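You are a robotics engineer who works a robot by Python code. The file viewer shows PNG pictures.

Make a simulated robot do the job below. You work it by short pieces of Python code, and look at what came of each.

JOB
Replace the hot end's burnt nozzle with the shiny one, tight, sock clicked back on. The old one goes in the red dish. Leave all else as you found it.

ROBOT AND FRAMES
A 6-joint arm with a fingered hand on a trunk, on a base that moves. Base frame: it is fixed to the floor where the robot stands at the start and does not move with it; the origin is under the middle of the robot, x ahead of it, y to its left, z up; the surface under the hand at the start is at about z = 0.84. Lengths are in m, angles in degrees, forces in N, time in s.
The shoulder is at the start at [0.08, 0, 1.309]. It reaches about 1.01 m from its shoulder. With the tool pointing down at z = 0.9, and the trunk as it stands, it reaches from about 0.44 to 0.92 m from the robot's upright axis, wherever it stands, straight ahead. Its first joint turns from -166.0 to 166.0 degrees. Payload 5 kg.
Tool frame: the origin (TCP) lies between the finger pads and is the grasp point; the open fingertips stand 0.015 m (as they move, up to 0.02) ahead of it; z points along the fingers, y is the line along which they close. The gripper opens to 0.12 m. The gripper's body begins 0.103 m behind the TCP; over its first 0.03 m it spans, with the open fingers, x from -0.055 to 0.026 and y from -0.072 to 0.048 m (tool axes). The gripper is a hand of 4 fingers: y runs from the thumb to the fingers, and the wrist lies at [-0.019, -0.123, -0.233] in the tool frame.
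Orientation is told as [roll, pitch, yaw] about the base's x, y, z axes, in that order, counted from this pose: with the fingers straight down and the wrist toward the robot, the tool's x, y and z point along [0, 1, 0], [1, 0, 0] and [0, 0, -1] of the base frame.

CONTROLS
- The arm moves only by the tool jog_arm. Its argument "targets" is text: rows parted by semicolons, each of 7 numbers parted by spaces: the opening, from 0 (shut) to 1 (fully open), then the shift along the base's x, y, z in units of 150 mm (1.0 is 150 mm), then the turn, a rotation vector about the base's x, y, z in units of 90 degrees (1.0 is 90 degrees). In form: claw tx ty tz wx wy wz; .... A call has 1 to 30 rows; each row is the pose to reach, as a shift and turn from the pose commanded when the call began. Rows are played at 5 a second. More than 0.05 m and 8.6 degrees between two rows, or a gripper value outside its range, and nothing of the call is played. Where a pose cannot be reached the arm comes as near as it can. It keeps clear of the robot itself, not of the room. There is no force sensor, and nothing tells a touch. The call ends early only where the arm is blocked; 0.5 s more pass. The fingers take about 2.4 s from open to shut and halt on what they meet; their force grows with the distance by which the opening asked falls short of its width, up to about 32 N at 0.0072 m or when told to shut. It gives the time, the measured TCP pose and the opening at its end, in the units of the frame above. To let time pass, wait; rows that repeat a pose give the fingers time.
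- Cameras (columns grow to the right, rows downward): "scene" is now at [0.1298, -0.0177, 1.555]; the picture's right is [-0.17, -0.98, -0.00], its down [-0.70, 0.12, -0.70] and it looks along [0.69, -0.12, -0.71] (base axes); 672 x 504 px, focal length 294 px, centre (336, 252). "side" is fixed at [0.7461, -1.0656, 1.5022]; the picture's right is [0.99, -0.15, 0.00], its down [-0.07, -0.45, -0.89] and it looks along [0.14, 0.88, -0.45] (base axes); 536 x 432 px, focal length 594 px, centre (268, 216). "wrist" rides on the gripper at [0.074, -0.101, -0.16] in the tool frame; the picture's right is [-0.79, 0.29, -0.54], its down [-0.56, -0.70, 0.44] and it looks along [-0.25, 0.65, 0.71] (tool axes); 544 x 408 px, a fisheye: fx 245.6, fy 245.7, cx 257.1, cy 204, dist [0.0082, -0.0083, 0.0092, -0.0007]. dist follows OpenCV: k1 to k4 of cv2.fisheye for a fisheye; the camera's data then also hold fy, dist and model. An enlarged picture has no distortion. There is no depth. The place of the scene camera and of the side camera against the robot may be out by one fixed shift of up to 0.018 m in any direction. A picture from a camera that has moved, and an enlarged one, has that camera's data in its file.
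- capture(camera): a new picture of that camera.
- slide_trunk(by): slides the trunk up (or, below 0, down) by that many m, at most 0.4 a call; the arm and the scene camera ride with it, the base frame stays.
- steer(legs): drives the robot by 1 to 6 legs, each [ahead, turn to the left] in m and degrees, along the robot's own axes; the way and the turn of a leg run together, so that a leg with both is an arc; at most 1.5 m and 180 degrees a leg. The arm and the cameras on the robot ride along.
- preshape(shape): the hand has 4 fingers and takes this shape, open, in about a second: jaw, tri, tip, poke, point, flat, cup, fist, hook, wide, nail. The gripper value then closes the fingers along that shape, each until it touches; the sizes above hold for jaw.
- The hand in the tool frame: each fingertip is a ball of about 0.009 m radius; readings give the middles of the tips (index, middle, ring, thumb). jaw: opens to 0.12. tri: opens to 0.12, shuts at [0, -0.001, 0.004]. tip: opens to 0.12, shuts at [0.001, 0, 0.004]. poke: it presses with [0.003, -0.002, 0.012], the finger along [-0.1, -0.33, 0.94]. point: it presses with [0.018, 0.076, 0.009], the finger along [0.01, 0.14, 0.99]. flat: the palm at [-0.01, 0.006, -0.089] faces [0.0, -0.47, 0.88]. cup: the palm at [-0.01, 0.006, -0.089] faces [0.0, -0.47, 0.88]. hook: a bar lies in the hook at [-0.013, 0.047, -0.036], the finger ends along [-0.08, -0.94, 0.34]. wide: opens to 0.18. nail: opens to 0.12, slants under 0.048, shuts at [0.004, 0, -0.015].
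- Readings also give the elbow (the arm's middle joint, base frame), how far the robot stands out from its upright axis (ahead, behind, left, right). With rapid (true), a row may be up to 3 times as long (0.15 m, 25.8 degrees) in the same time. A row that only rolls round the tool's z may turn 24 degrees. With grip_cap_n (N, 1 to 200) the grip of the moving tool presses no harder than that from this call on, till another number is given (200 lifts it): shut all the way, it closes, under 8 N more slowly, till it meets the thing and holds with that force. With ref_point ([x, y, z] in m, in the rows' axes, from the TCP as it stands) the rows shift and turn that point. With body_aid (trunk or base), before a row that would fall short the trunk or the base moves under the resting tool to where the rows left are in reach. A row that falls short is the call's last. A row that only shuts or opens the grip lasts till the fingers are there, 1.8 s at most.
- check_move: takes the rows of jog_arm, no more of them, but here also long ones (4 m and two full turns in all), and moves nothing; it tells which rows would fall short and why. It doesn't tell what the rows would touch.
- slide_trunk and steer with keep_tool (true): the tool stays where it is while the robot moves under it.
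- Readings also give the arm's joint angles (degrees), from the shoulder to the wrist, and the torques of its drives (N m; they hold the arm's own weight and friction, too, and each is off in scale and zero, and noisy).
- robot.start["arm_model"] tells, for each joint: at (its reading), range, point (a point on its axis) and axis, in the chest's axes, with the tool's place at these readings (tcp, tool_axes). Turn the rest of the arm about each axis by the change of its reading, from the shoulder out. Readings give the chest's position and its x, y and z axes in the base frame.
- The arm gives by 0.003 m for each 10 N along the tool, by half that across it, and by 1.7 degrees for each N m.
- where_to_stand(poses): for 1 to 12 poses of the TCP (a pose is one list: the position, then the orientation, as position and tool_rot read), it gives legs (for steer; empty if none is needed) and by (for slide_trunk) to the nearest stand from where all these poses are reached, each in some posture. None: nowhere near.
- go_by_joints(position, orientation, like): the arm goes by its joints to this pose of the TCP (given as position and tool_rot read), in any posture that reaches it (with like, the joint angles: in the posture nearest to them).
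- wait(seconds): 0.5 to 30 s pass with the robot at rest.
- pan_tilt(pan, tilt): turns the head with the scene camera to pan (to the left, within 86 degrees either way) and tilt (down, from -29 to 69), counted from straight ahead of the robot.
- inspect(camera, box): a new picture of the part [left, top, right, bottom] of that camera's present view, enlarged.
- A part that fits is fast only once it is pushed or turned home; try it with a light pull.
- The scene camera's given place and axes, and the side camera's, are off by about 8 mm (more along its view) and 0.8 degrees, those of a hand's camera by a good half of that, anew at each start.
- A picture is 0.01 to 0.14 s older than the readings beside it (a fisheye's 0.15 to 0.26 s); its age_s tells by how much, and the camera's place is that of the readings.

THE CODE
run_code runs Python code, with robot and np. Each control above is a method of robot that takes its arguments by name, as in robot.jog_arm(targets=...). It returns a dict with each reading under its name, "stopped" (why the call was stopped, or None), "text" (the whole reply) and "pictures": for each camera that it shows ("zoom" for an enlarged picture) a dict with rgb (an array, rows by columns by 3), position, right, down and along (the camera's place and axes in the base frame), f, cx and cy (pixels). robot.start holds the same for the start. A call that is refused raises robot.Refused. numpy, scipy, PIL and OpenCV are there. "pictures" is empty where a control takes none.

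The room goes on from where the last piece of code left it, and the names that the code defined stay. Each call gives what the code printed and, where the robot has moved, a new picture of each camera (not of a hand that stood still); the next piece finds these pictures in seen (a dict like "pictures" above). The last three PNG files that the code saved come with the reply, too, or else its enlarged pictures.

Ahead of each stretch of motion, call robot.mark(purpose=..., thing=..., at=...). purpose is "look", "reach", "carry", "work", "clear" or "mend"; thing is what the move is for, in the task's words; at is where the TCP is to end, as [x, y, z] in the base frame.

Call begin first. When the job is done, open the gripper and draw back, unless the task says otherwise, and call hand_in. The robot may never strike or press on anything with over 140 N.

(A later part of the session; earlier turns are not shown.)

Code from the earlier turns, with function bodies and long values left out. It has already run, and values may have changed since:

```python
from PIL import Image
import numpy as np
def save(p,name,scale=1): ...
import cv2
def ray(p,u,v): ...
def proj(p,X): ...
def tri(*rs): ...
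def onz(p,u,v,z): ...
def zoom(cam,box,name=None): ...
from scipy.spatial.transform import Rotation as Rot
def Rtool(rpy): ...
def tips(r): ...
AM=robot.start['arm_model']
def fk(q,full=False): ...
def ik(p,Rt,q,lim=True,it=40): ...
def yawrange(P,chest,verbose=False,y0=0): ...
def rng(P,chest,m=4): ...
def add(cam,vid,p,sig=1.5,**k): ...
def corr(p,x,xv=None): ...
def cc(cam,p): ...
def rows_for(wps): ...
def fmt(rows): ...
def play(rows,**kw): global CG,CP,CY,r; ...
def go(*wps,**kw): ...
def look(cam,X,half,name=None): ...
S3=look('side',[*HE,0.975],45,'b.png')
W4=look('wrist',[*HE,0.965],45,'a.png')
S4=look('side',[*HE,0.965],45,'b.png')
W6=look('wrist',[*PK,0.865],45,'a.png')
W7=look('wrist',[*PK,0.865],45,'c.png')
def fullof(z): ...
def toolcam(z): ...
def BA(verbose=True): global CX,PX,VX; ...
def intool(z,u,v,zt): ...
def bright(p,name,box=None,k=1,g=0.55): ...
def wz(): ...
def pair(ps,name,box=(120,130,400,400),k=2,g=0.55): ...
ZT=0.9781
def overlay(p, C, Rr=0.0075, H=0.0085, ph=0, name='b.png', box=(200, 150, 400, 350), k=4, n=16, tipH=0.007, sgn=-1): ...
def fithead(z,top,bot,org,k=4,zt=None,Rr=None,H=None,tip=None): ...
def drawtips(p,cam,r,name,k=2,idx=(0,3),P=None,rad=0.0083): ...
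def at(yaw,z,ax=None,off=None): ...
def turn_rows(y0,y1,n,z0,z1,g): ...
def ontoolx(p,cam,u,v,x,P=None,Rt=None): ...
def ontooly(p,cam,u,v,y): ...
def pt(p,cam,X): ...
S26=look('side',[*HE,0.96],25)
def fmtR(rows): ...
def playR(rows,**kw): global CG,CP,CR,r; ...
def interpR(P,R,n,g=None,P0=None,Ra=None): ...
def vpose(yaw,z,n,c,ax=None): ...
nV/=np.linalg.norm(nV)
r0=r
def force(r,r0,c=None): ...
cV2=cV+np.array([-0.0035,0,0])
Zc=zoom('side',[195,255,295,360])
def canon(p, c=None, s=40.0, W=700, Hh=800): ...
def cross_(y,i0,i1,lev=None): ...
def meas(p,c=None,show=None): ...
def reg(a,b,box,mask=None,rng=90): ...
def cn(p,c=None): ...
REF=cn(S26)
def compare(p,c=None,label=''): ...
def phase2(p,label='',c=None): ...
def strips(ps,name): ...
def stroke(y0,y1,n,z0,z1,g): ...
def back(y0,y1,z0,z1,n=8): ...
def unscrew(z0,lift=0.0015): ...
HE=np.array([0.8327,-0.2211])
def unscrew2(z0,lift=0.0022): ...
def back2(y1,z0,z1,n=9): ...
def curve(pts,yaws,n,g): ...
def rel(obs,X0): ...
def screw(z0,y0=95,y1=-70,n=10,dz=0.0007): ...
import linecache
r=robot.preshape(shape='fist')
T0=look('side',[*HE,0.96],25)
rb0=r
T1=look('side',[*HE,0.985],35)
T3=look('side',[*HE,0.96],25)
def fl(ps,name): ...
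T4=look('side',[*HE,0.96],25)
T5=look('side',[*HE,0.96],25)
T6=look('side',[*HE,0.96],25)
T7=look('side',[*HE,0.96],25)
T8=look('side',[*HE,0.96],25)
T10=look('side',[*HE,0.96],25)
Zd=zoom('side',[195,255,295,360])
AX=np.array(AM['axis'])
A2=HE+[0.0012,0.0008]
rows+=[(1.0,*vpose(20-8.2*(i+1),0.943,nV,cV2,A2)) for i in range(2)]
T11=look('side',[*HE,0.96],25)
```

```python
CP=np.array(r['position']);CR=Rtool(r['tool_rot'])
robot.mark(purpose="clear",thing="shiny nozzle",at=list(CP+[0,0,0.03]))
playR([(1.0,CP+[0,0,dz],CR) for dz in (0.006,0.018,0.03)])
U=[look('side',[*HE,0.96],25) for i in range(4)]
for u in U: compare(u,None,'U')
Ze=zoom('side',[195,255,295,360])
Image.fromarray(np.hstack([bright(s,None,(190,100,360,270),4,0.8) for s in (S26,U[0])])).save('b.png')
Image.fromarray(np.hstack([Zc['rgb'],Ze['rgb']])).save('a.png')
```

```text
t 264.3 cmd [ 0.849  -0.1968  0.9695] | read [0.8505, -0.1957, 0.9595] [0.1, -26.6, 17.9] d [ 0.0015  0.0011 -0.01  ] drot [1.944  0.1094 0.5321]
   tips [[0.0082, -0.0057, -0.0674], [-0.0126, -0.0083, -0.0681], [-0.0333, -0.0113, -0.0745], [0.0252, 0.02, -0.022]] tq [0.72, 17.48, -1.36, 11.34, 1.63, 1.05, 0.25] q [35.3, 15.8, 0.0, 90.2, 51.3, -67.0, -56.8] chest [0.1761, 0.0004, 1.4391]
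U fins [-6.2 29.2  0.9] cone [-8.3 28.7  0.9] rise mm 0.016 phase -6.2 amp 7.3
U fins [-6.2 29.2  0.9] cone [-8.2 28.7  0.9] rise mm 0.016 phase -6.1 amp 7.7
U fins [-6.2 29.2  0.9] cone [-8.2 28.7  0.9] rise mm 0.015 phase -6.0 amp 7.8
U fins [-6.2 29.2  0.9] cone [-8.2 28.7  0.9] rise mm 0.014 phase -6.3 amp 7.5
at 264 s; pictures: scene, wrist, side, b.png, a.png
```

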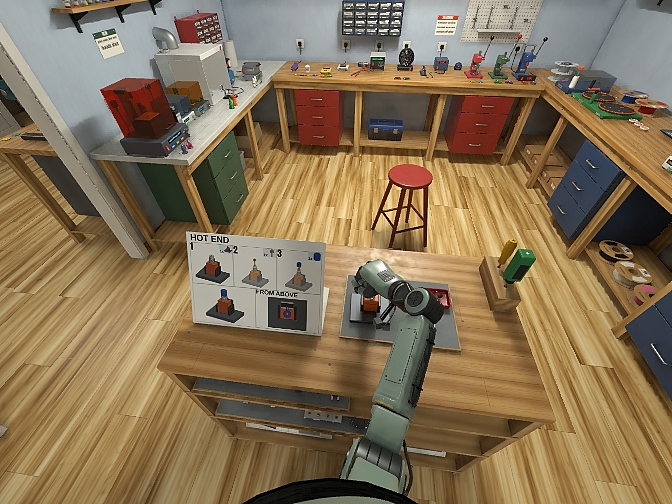

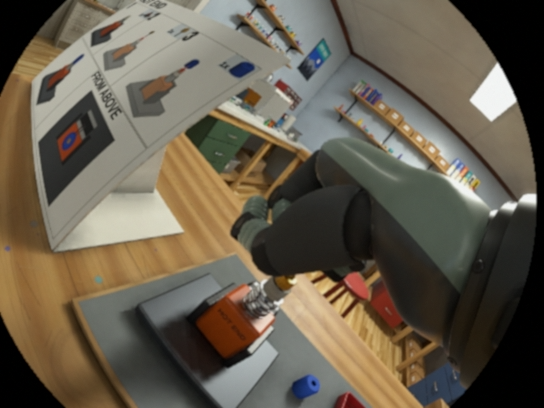

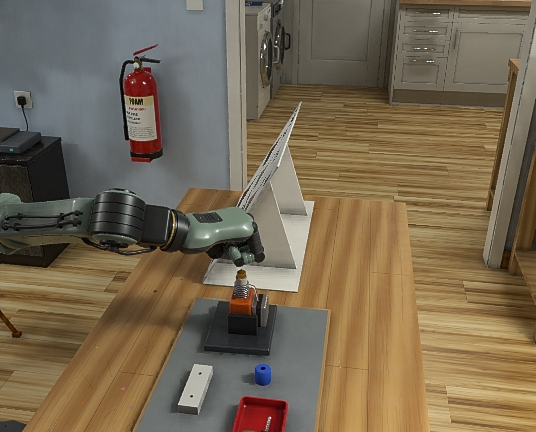

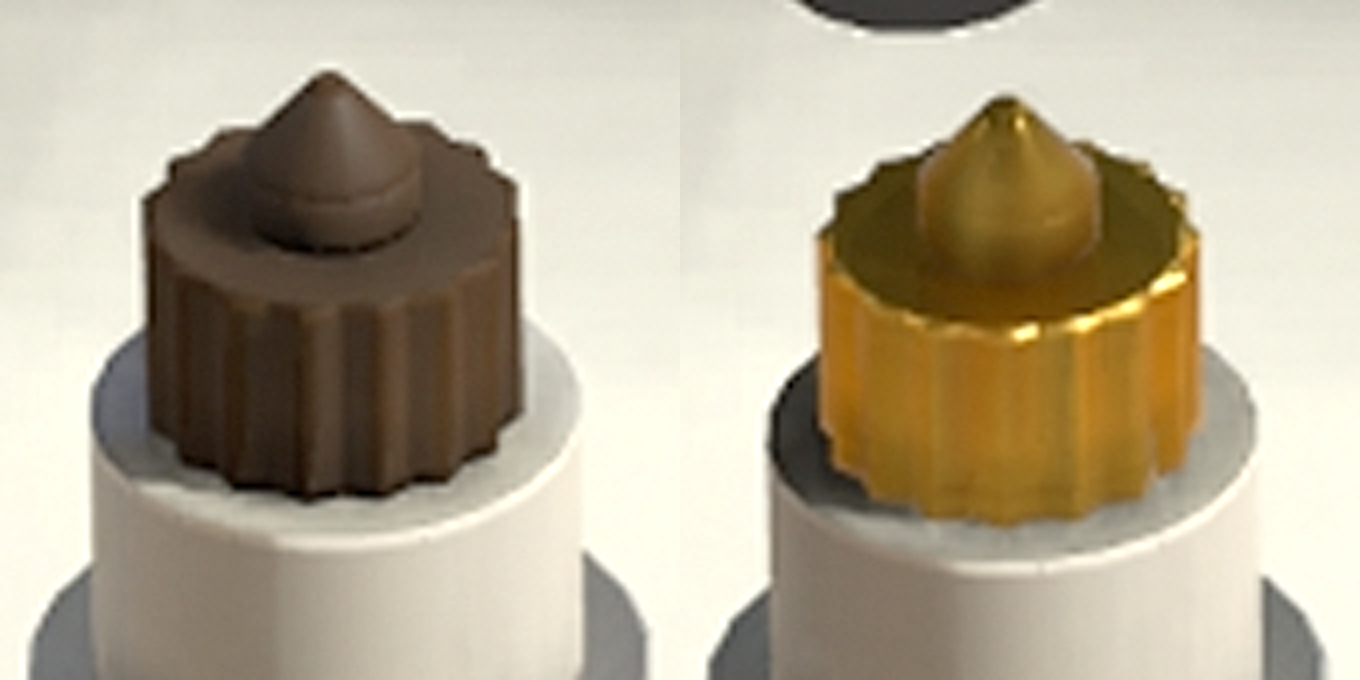

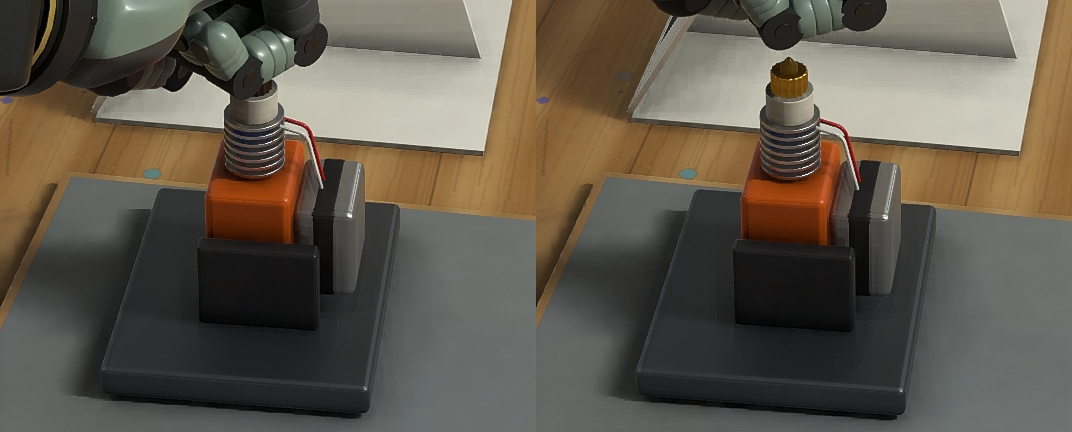

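```python
def fkpose(r):
    pc,Rc=fk(np.array(r['joint angles']));A=np.array(r['chest axes']).T
    return np.array(r['chest position'])+A@pc,A@Rc
print('fk now',fkpose(r)[0],'read',r['position'],'| fk-read before',fkpose(rb0)[0]-np.array(rb0['position']),fkpose(r0)[0]-np.array(r0['position']))
CP=np.array(r['position'])-[0.0008,0,0];CR=Rtool(r['tool_rot'])
HE=np.array([0.8328,-0.2227])
robot.mark(purpose="reach",thing="shiny nozzle",at=list(vpose(22,0.988,nV,cV2)[0]))
playR([(1.0,*vpose(20,0.996,nV,cV2)),(1.0,*vpose(22,0.988,nV,cV2))]);rb1=r
print('fk',fkpose(r)[0]-CP)
T12=look('side',[*HE,0.985],35)
W12b=look('wrist',[*HE,0.972],30)
Image.fromarray(np.hstack([bright(p,None,None,1,0.6) for p in (T1,T12)])).save('a.png')
bright(W12b,'c.png',None,2,0.6)
pcw=cc('wrist',toolcam(W12b));print('expected in wrist',[np.round(proj(pcw,CR.T@(np.array([*HE,z])-CP))*2) for z in (0.963,0.972,ZT)])
```

```text
fk now [ 0.8497 -0.1951  0.961 ] read [0.8505, -0.1957, 0.9595] | fk-read before [-0.0014 -0.0007  0.0001] [0.0007 0.0006 0.0005]
t 265.1 cmd [ 0.837  -0.191   0.9441] | read [0.8379, -0.1903, 0.9442] [2.4, -26.3, 21.4] d [0.0009 0.0007 0.0001] drot [-0.0762 -0.1824 -0.0745]
   tips [[0.0082, -0.0057, -0.0674], [-0.0126, -0.0083, -0.0681], [-0.0333, -0.0113, -0.0745], [0.0252, 0.02, -0.022]] tq [0.64, 18.53, 0.28, 10.72, 1.86, 0.79, 0.22] q [37.0, 16.5, 0.0, 86.5, 55.5, -70.9, -61.5] chest [0.176, 0.0005, 1.4391]
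fk [0.0001 0.0002 0.0012]
expected in wrist [array([361., 641.]), array([487., 518.]), array([576., 432.])]
at 265 s; pictures: scene, wrist, side, a.png, c.png
```

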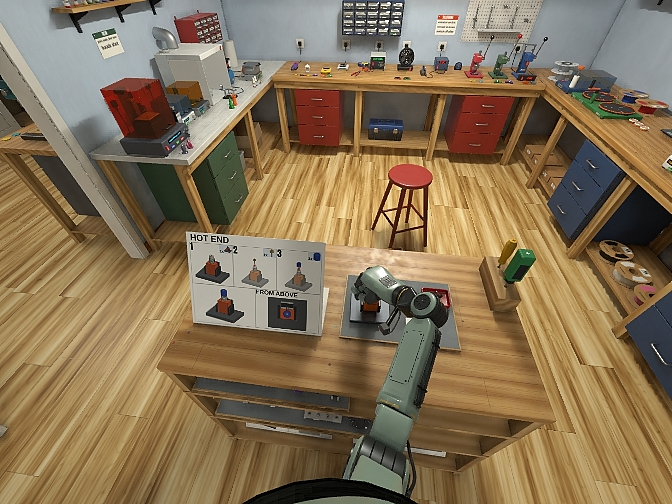

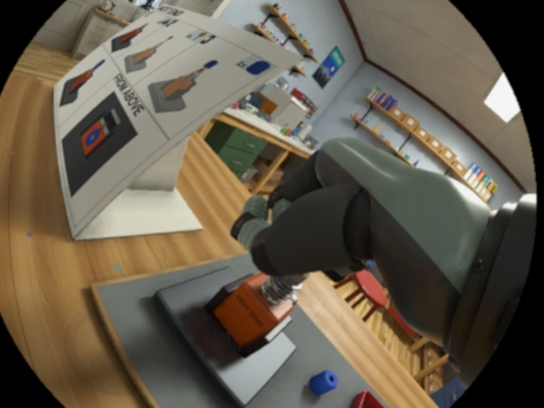

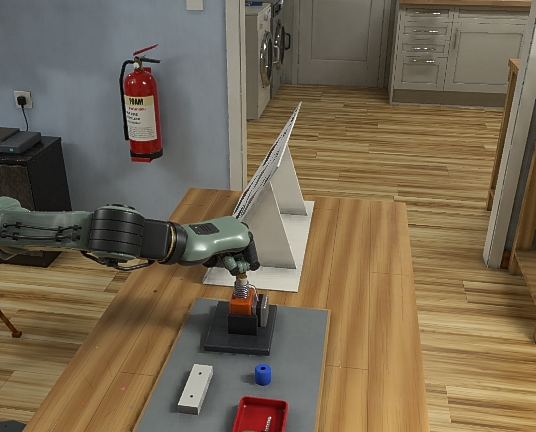

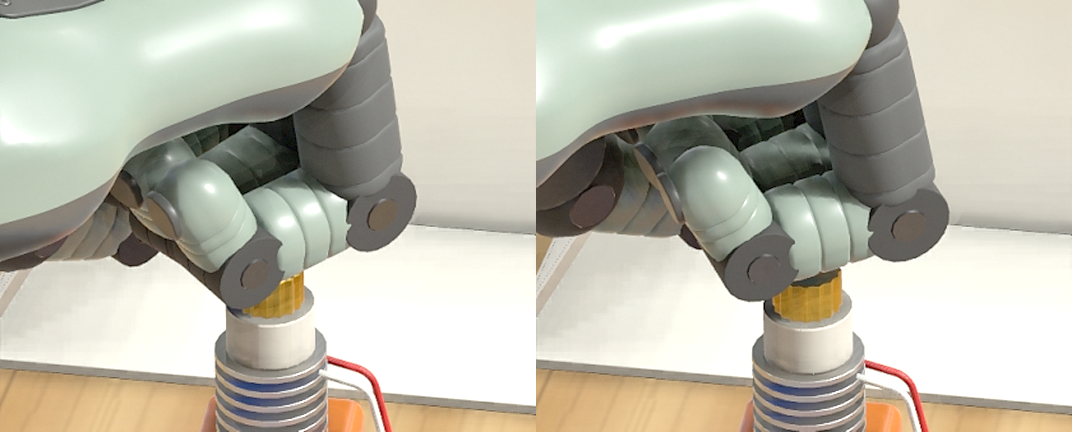

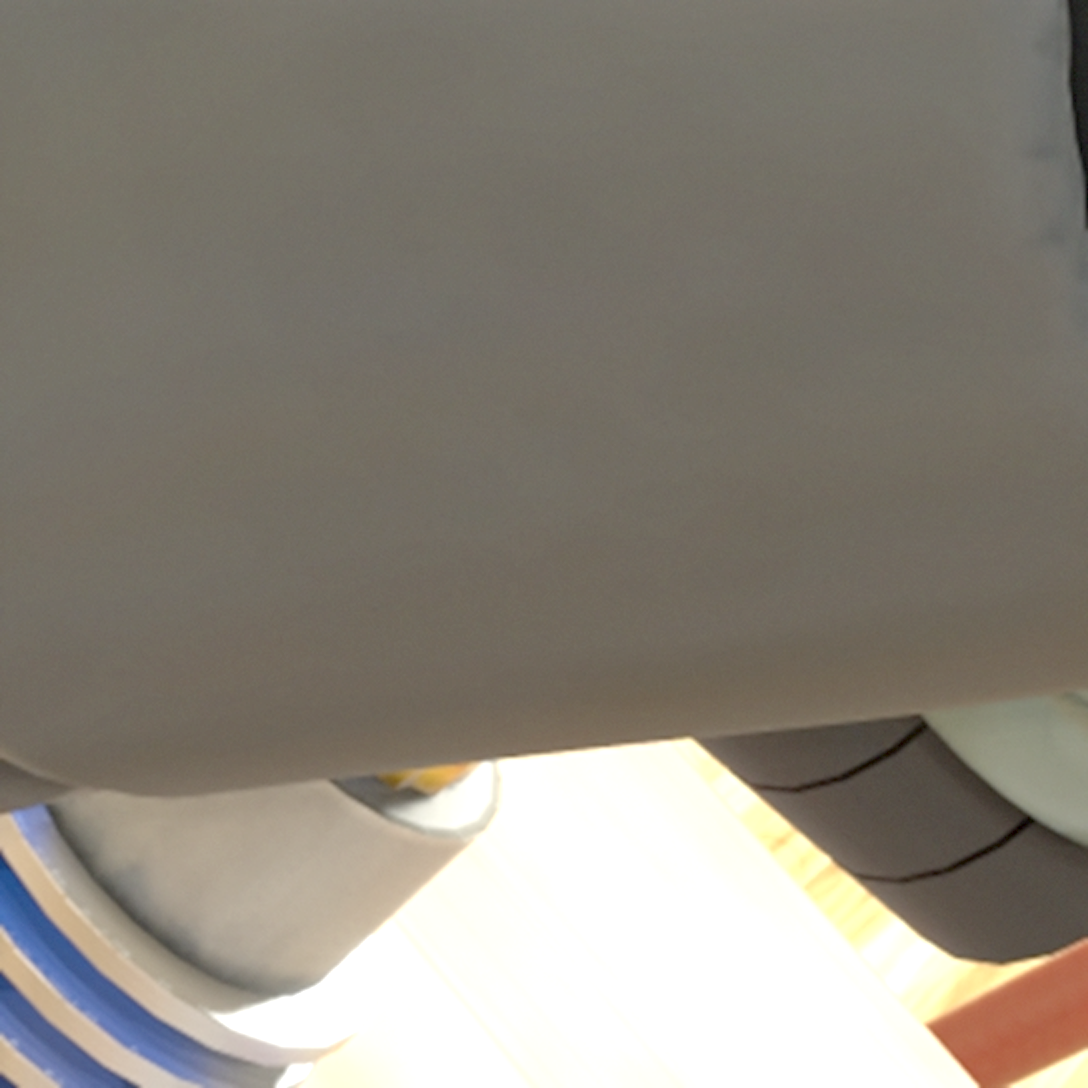

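```python
A3=HE+[0.0003,0.0008]
robot.mark(purpose="work",thing="shiny nozzle",at=list(vpose(-11,0.945,nV,cV2,A3)[0]))
rows=[(1.0,*vpose(22,z,nV,cV2,HE+(A3-HE)*k)) for z,k in ((0.979,0),(0.967,0.4),(0.956,0.8),(0.949,1))]
rows+=[(1.0,*vpose(22-8.2*(i+1),0.946,nV,cV2,A3)) for i in range(2)]
playR(rows);force(r,rb1,cV2);print('groove',np.array(r['position'])+Rtool(r['tool_rot'])@cV2)
T13=look('side',[*HE,0.96],25)
if not r['stopped']:
    playR([(1.0,*vpose(5.6-8.2*(i+1),0.945,nV,cV2,A3)) for i in range(2)]);force(r,r0,cV2);print('groove',np.array(r['position'])+Rtool(r['tool_rot'])@cV2)
    T14=look('side',[*HE,0.96],25)
    fl([look_ for look_ in (T5,T13,T14)],'b.png')
```

```text
t 266.8 cmd [ 0.846  -0.1927  0.9021] | read [0.8465, -0.1957, 0.9351] [-0.6, -26.8, 6.3] d [ 0.0005 -0.003   0.033 ] drot [-2.7455 -0.9167 -0.113 ]
   tips [[0.0082, -0.0057, -0.0674], [-0.0128, -0.0084, -0.0709], [-0.0324, -0.0117, -0.0742], [0.0252, 0.02, -0.022]] tq [4.52, -14.73, -0.23, -16.88, -6.27, -5.19, 0.33] q [31.9, 10.6, 0.0, 92.6, 42.6, -54.0, -47.8] chest [0.1695, 0.0043, 1.4384]
force on hand [-3.9 10.5 59.4] res [-1.32 -0.92  1.51 -0.23  0.12 -0.13]
groove [ 0.8328 -0.2228  0.9801]
t 267.8 cmd [ 0.8538 -0.1975  0.9011] | read [0.853, -0.2009, 0.9366] [-0.3, -27.4, -10.6] d [-0.0008 -0.0034  0.0355] drot [-2.7374 -0.733  -0.4925]
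   tips [[0.0082, -0.0057, -0.0674], [-0.0119, -0.0099, -0.071], [-0.0327, -0.0122, -0.0737], [0.0252, 0.02, -0.022]] tq [3.29, -12.84, -0.25, -17.55, -2.64, -7.51, 0.17] q [25.1, 6.9, 0.0, 97.0, 19.3, -42.3, -21.1] chest [0.1692, 0.0045, 1.4383]
force on hand [-10.6   7.7  54.6] res [-0.35  0.89  0.42 -0.08 -0.56 -0.18]
groove [ 0.8316 -0.223   0.9813]
at 268 s; pictures: scene, wrist, side, b.png
```

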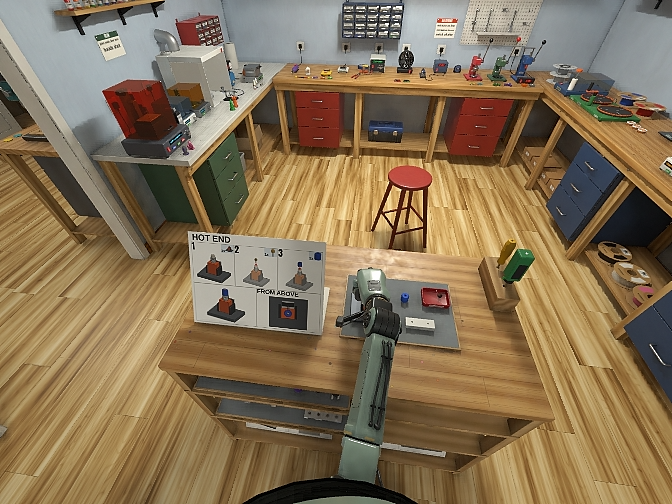

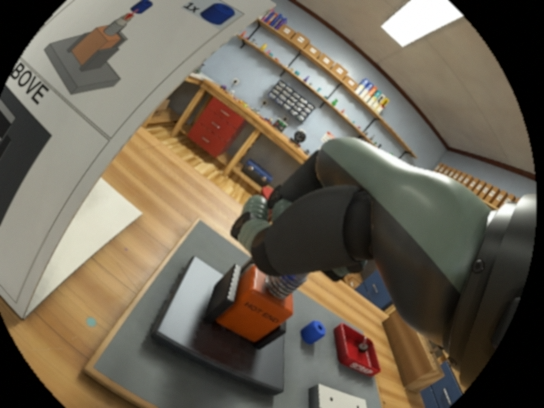

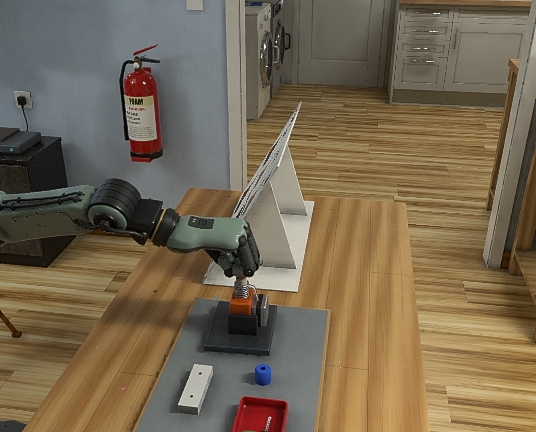

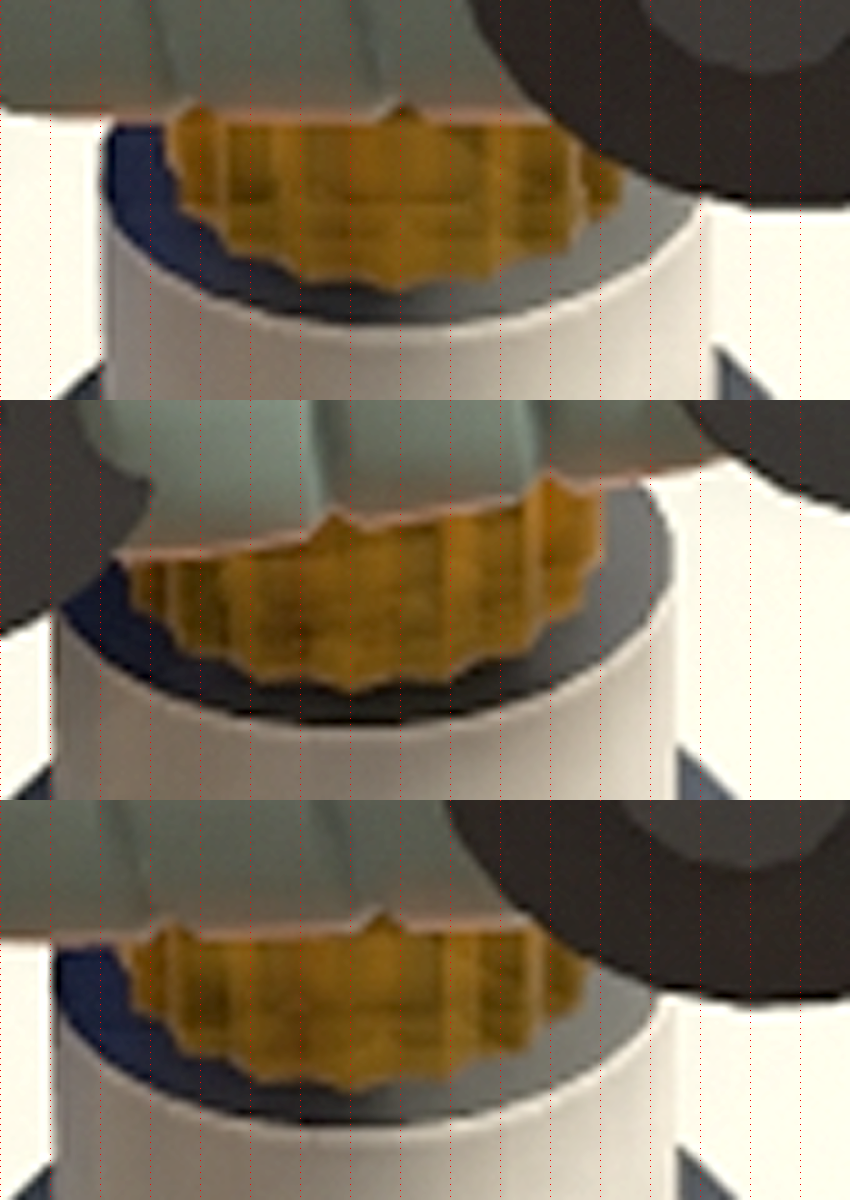

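```python
SK=np.array([0.8480,-0.3483])
robot.mark(purpose="reach",thing="sock",at=[*SK,0.867])
rows=[(1.0,*vpose(-10.8,z,nV,cV2,A3)) for z in (0.962,0.982,1.005)]
Pa,Ra=rows[-1][1],rows[-1][2]
Rb=Rtool([0,0,0]);w=Rot.from_matrix(Rb@Ra.T).as_rotvec()
path=[(0.853,-0.208,0.982),(0.851,-0.232,0.995),(0.849,-0.268,0.995),(0.847,-0.307,0.98),(0.846,-0.337,0.955),(0.846,-0.349,0.935)]
ks=(0.2,0.42,0.64,0.84,1.0,1.0)
rows+=[(1.0,np.array(p),Rot.from_rotvec(w*k).as_matrix()@Ra) for p,k in zip(path,ks)]
for g,p,R_ in rows: print(np.round(p,3),'groove',np.round(p+R_@cV2,3),'thumb',np.round(p+R_@np.array([0.025,0.02,-0.022]),3))
playR(rows);CY=0.0
r=robot.preshape(shape='tri');CG=1.0;print(r['fingertips'],r['time_s'])
V0=look('side',[*HE,0.96],25);compare(V0,None,'V0')
K1=look('wrist',[*SK,0.876],30,'a.png')
K2=look('side',[*SK,0.876],25,'b.png')
Image.fromarray(np.hstack([S3['rgb'],S4['rgb'],V0['rgb']])).save('c.png')
```

```text
[ 0.854 -0.198  0.918] groove [ 0.833 -0.222  0.962] thumb [ 0.866 -0.176  0.948]
[ 0.854 -0.198  0.938] groove [ 0.833 -0.222  0.982] thumb [ 0.866 -0.176  0.968]
[ 0.854 -0.198  0.961] groove [ 0.833 -0.222  1.005] thumb [ 0.866 -0.176  0.991]
[ 0.853 -0.208  0.982] groove [ 0.837 -0.233  1.028] thumb [ 0.867 -0.186  1.01 ]
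[ 0.851 -0.232  0.995] groove [ 0.841 -0.258  1.042] thumb [ 0.867 -0.209  1.022]
[ 0.849 -0.268  0.995] groove [ 0.845 -0.294  1.043] thumb [ 0.867 -0.244  1.02 ]
[ 0.847 -0.307  0.98 ] groove [ 0.848 -0.333  1.028] thumb [ 0.866 -0.283  1.003]
[ 0.846 -0.337  0.955] groove [ 0.851 -0.363  1.002] thumb [ 0.866 -0.312  0.977]
[ 0.846 -0.349  0.935] groove [ 0.851 -0.375  0.982] thumb [ 0.866 -0.324  0.957]
t 270.1 cmd [ 0.846 -0.349  0.935] | read [0.8463, -0.3484, 0.9344] [0.1, 0.0, 0.1] d [ 0.0003  0.0006 -0.0006] drot [0.1    0.0001 0.1   ]
   tips [[0.0082, -0.0057, -0.0674], [-0.0116, -0.0081, -0.0679], [-0.0328, -0.012, -0.0745], [0.0252, 0.02, -0.022]] tq [0.43, 24.74, -0.67, 11.59, 0.98, 1.21, 0.19] q [38.3, 33.4, 0.0, 71.2, 22.8, -75.2, -38.3] chest [0.1755, 0.0001, 1.4377]
[[0.0113, 0.0675, 0.0045], [-0.0111, 0.0598, 0.0056], [-0.0329, -0.0093, -0.0659], [0.0021, -0.0668, 0.0032]] 271.0
V0 fins [-103.1  107.6    0.2] cone [-116.7   78.9    0.2] rise mm 0.843 phase 4.2 amp 15.1
at 271 s; pictures: scene, wrist, side, a.png, b.png, c.png
```

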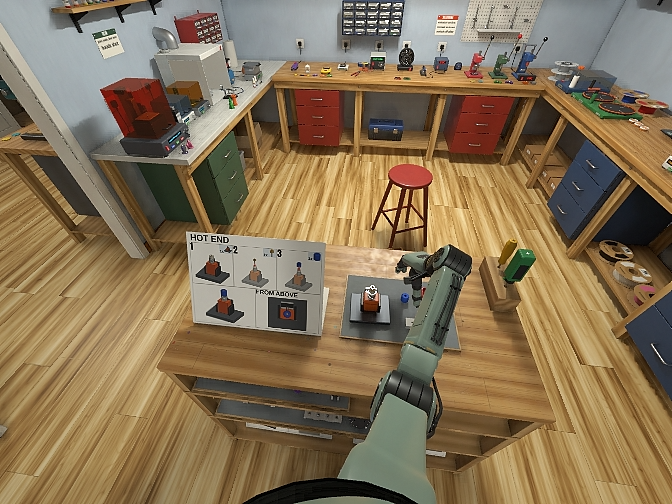

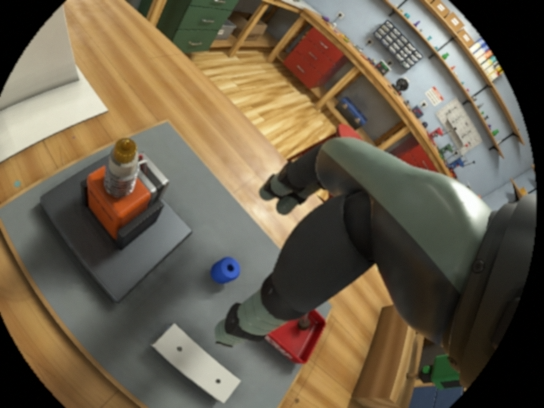

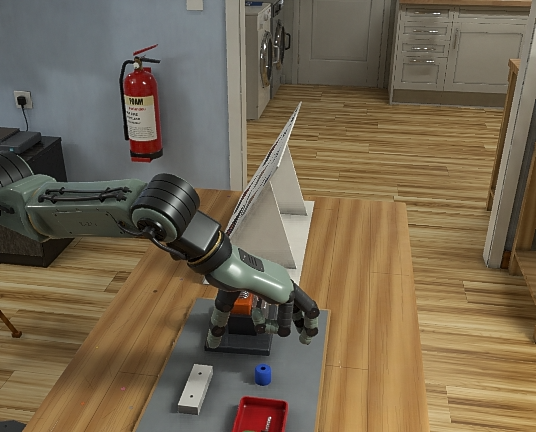

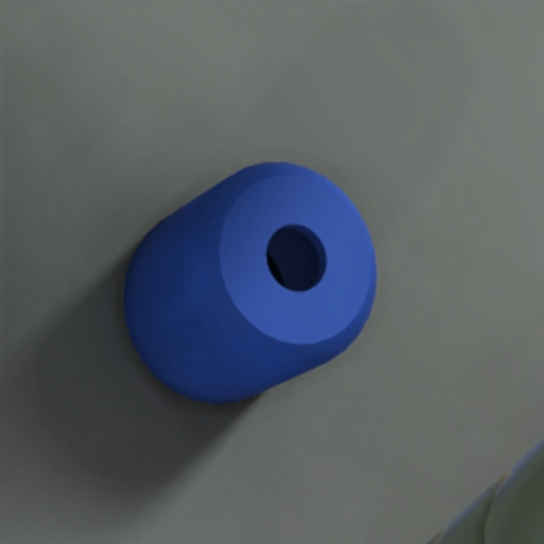

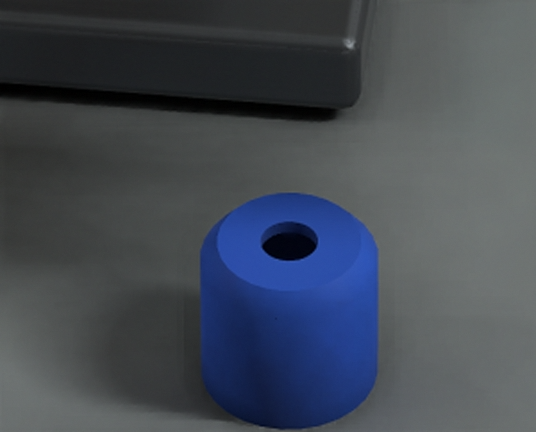

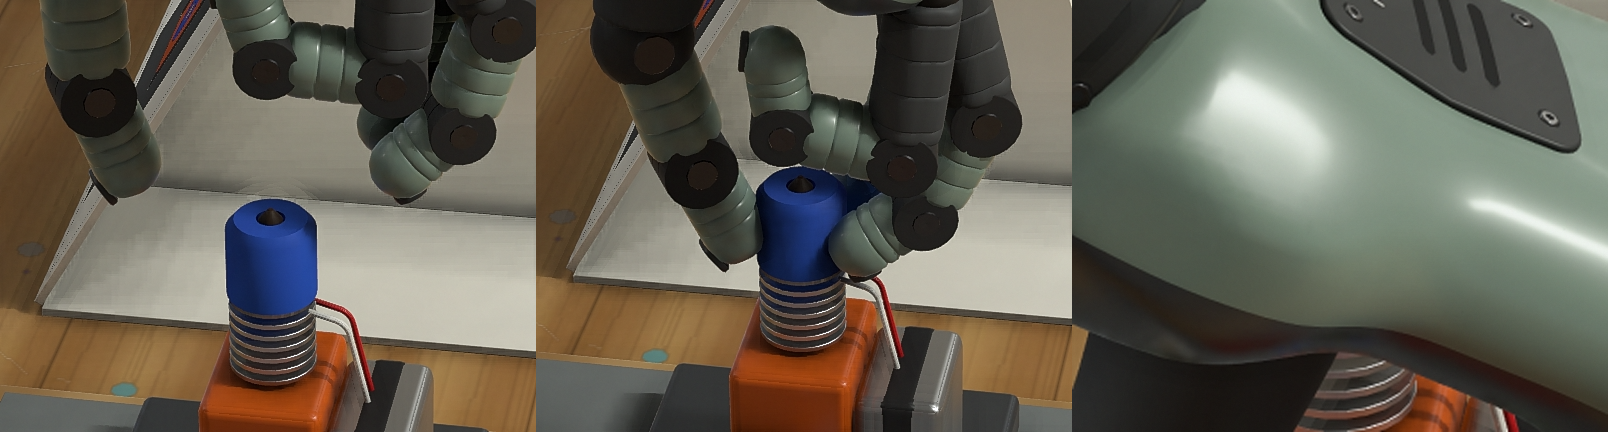

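```python
X,e=tri(ray(cc('wrist',K1),296.5,257.5),ray(cc('side',K2),289.5,241));print(X,e)
print('side on z',onz(cc('side',K2),289.5,241,0.876),'wrist via tool',CP+Rtool([0,0,0])@intool(K1,296.5,257.5,0.935-0.876))
print(intool(W4,308,239,0.966-0.975),intool(W6,331,220,0.966-0.975),intool(W7,300,238,0.966-0.975))
K3=look('wrist',[*HE,0.97],30,'a.png')
print(proj(cc('wrist',K3),[*HE,ZT]))
```

```text
[ 0.8502 -0.3508  0.8734] [0.00041650264624951047, 0.0004165026462495845]
side on z [ 0.8501 -0.3536  0.876 ] wrist via tool [ 0.8491 -0.3503  0.876 ]
[-0.0001  0.0019 -0.009 ] [ 0.0001  0.0018 -0.009 ] [ 0.0018 -0.0002 -0.009 ]
[307.9262 235.6766]
at 271 s; pictures: a.png
```

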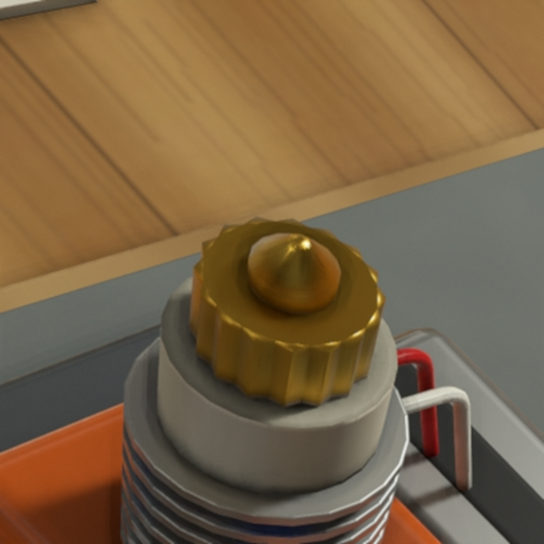

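```python
T=np.array([0.8485,-0.3506,0.867])
robot.mark(purpose="reach",thing="sock",at=list(T))
rows=[(0.85,np.array([0.8468,-0.3495,0.928]),0),(0.7,np.array([0.8476,-0.350,0.916]),0),(0.58,T+[0,0,0.036],0),(0.48,T+[0,0,0.023],0),(0.4,T+[0,0,0.011],0),(0.35,T+[0,0,0.003],0),(0.33,T,0),(0.0,T,0),(0.0,T,0)]
play(rows,grip_cap_n=22)
K4=look('wrist',[0.85,-0.3506,0.865],45,'a.png')
K5=look('side',[0.85,-0.3506,0.87],35,'b.png')
```

```text
t 275.0 cmd [ 0.8485 -0.3506  0.867 ] 0 0.0 | read [0.8488, -0.3515, 0.8663] [0.1, 0.0, 0.1] w 0.0174 d [ 0.0003 -0.0009 -0.0007]
   tips [[0.0119, 0.0169, 0.0044], [-0.0112, 0.0167, 0.0044], [-0.0001, -0.0183, 0.0024]] tq [0.8, 25.09, -1.02, 10.68, 0.98, 0.96, 0.2] q [38.3, 33.6, 0.0, 59.3, 24.6, -64.6, -43.3] chest [0.1759, -0.0001, 1.4377]
at 275 s; pictures: scene, wrist, side, a.png, b.png
```

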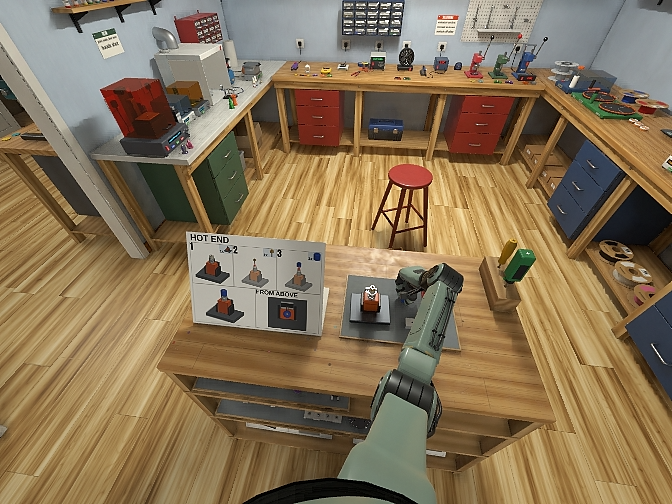

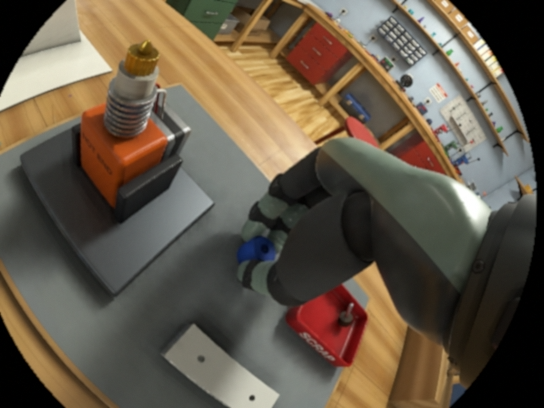

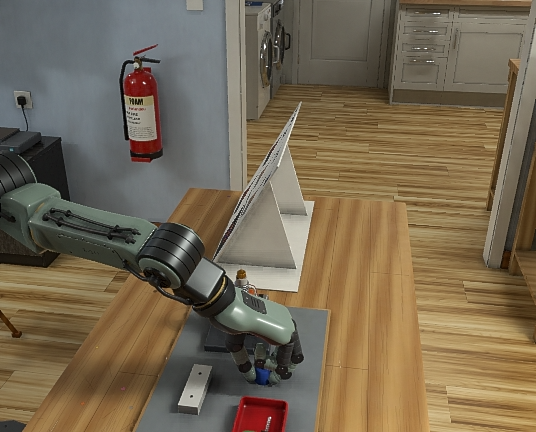

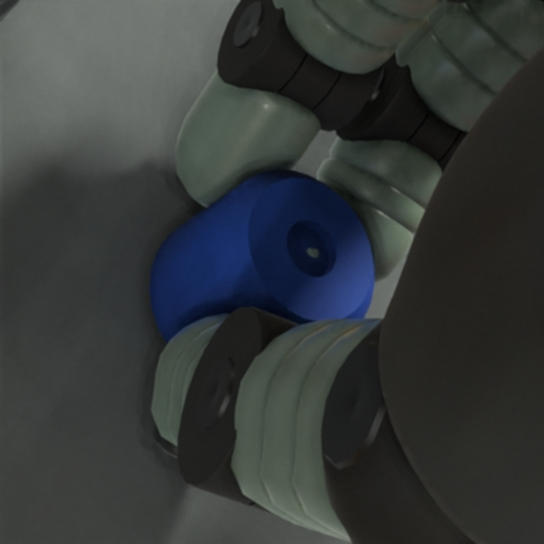

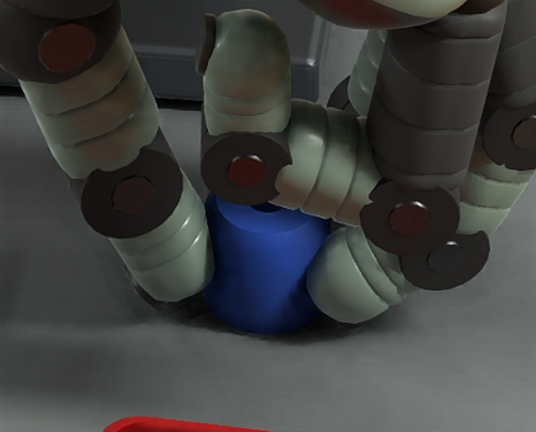

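```python
print('sock in tool',intool(K4,311,248,-0.0067))
T=np.array([HE[0]-0.0015,HE[1]+0.0002,0.999])
robot.mark(purpose="carry",thing="sock",at=list(T))
P0=CP.copy()
rows=[(0.0,P0+[0,0,0.008],0)]
rows+=curve([P0+[0,0,0.008],[0.847,-0.342,0.95],[0.84,-0.29,1.012],[0.833,-0.235,1.012],T],(0,0),10,0.0)
play(rows)
K6=look('wrist',[*HE,0.98],36,'a.png')
K7=look('side',[*HE,0.975],25,'b.png')
K8=look('scene',[*HE,0.98],16,'c.png')
```

```text
sock in tool [ 0.0001  0.0021 -0.0067]
t 277.6 cmd [ 0.8313 -0.2225  0.999 ] 0.0 0.0 | read [0.8305, -0.2228, 0.9977] [0.1, 0.1, 0.1] w 0.0174 d [-0.0008 -0.0003 -0.0013]
   tips [[0.0119, 0.0169, 0.0044], [-0.0112, 0.0167, 0.0044], [-0.0001, -0.0183, 0.0024]] tq [2.04, 21.4, -0.45, 10.85, 0.8, 1.17, 0.35] q [28.2, 24.6, 0.0, 97.4, 16.6, -88.5, -23.5] chest [0.176, -0.0001, 1.4377]
at 278 s; pictures: scene, wrist, side, a.png, b.png, c.png
```

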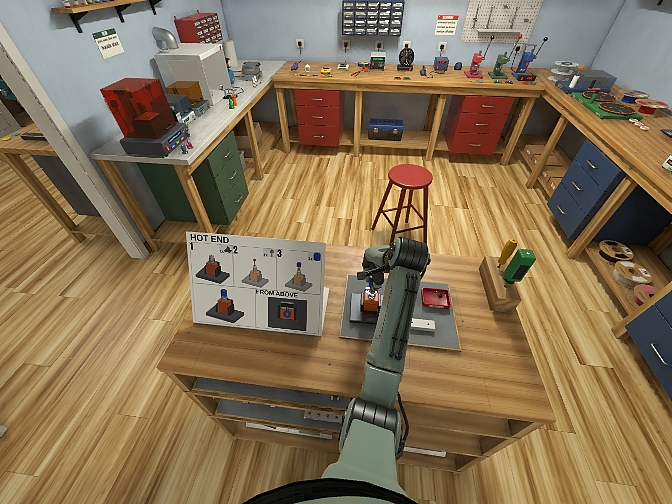

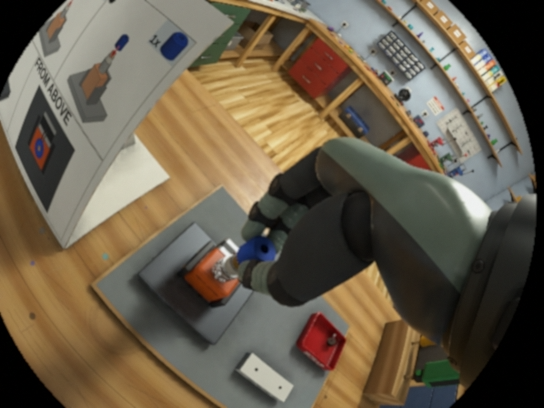

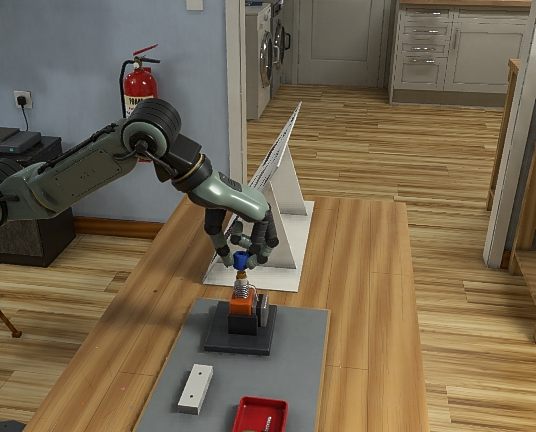

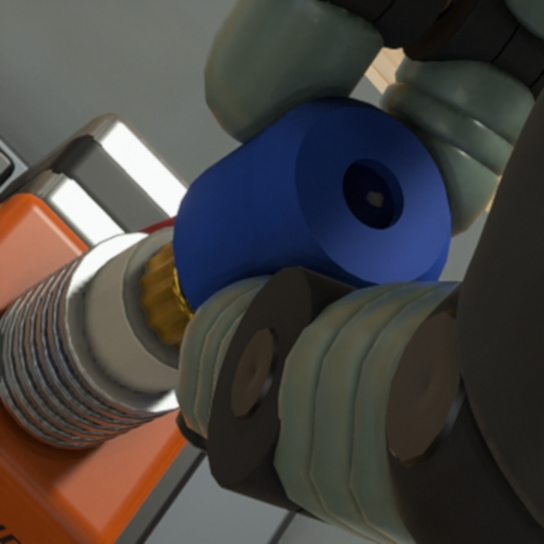

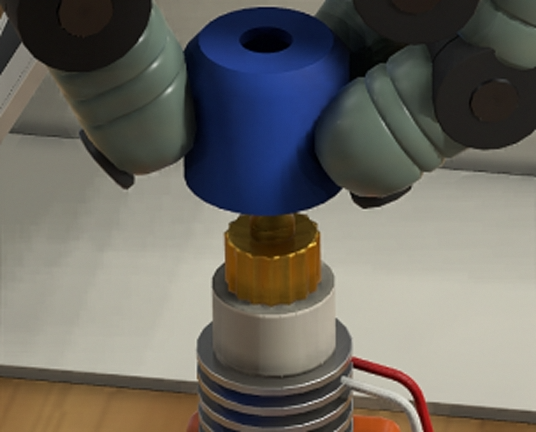

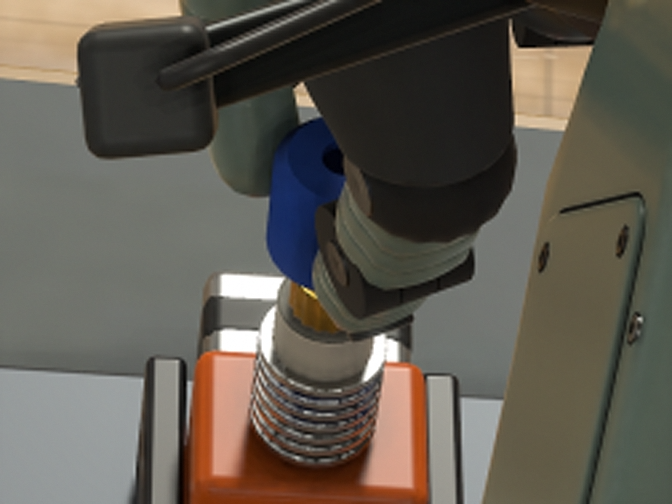

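```python
print('sock top',tri(ray(cc('side',K7),266,39.5),ray(cc('wrist',K6),373,194)),tri(ray(cc('side',K7),266,39.5),ray(cc('scene',K8),343,160)))
def circ(p,cam,items,name,k=2):
    pc=cc(cam,p);im=bright(p,None,None,k,0.65).copy()
    for (c,z,R_,col) in items:
        for a in np.radians(np.arange(0,360,8)):
            u=proj(pc,[c[0]+R_*np.cos(a),c[1]+R_*np.sin(a),z]);cv2.circle(im,(int(u[0]*k),int(u[1]*k)),1,col,-1)
    Image.fromarray(im).save(name)
it=[(HE,0.963,0.00975,(255,0,0)),(HE,0.951,0.012,(255,0,0)),(HE,0.981,0.0125,(255,255,0)),(HE,1.0057,0.004,(255,255,0)),(HE,1.0057,0.0103,(255,255,0))]
circ(K6,'wrist',it,'a.png');circ(K7,'side',it,'b.png');circ(K8,'scene',it,'c.png')
```

```text
sock top (array([ 0.832 , -0.2206,  1.0057]), [0.0004235610586473073, 0.00042356105864726156]) (array([ 0.8321, -0.2217,  1.0064]), [0.00025589829236294127, 0.00025589829236275934])
at 278 s; pictures: a.png, b.png, c.png
```

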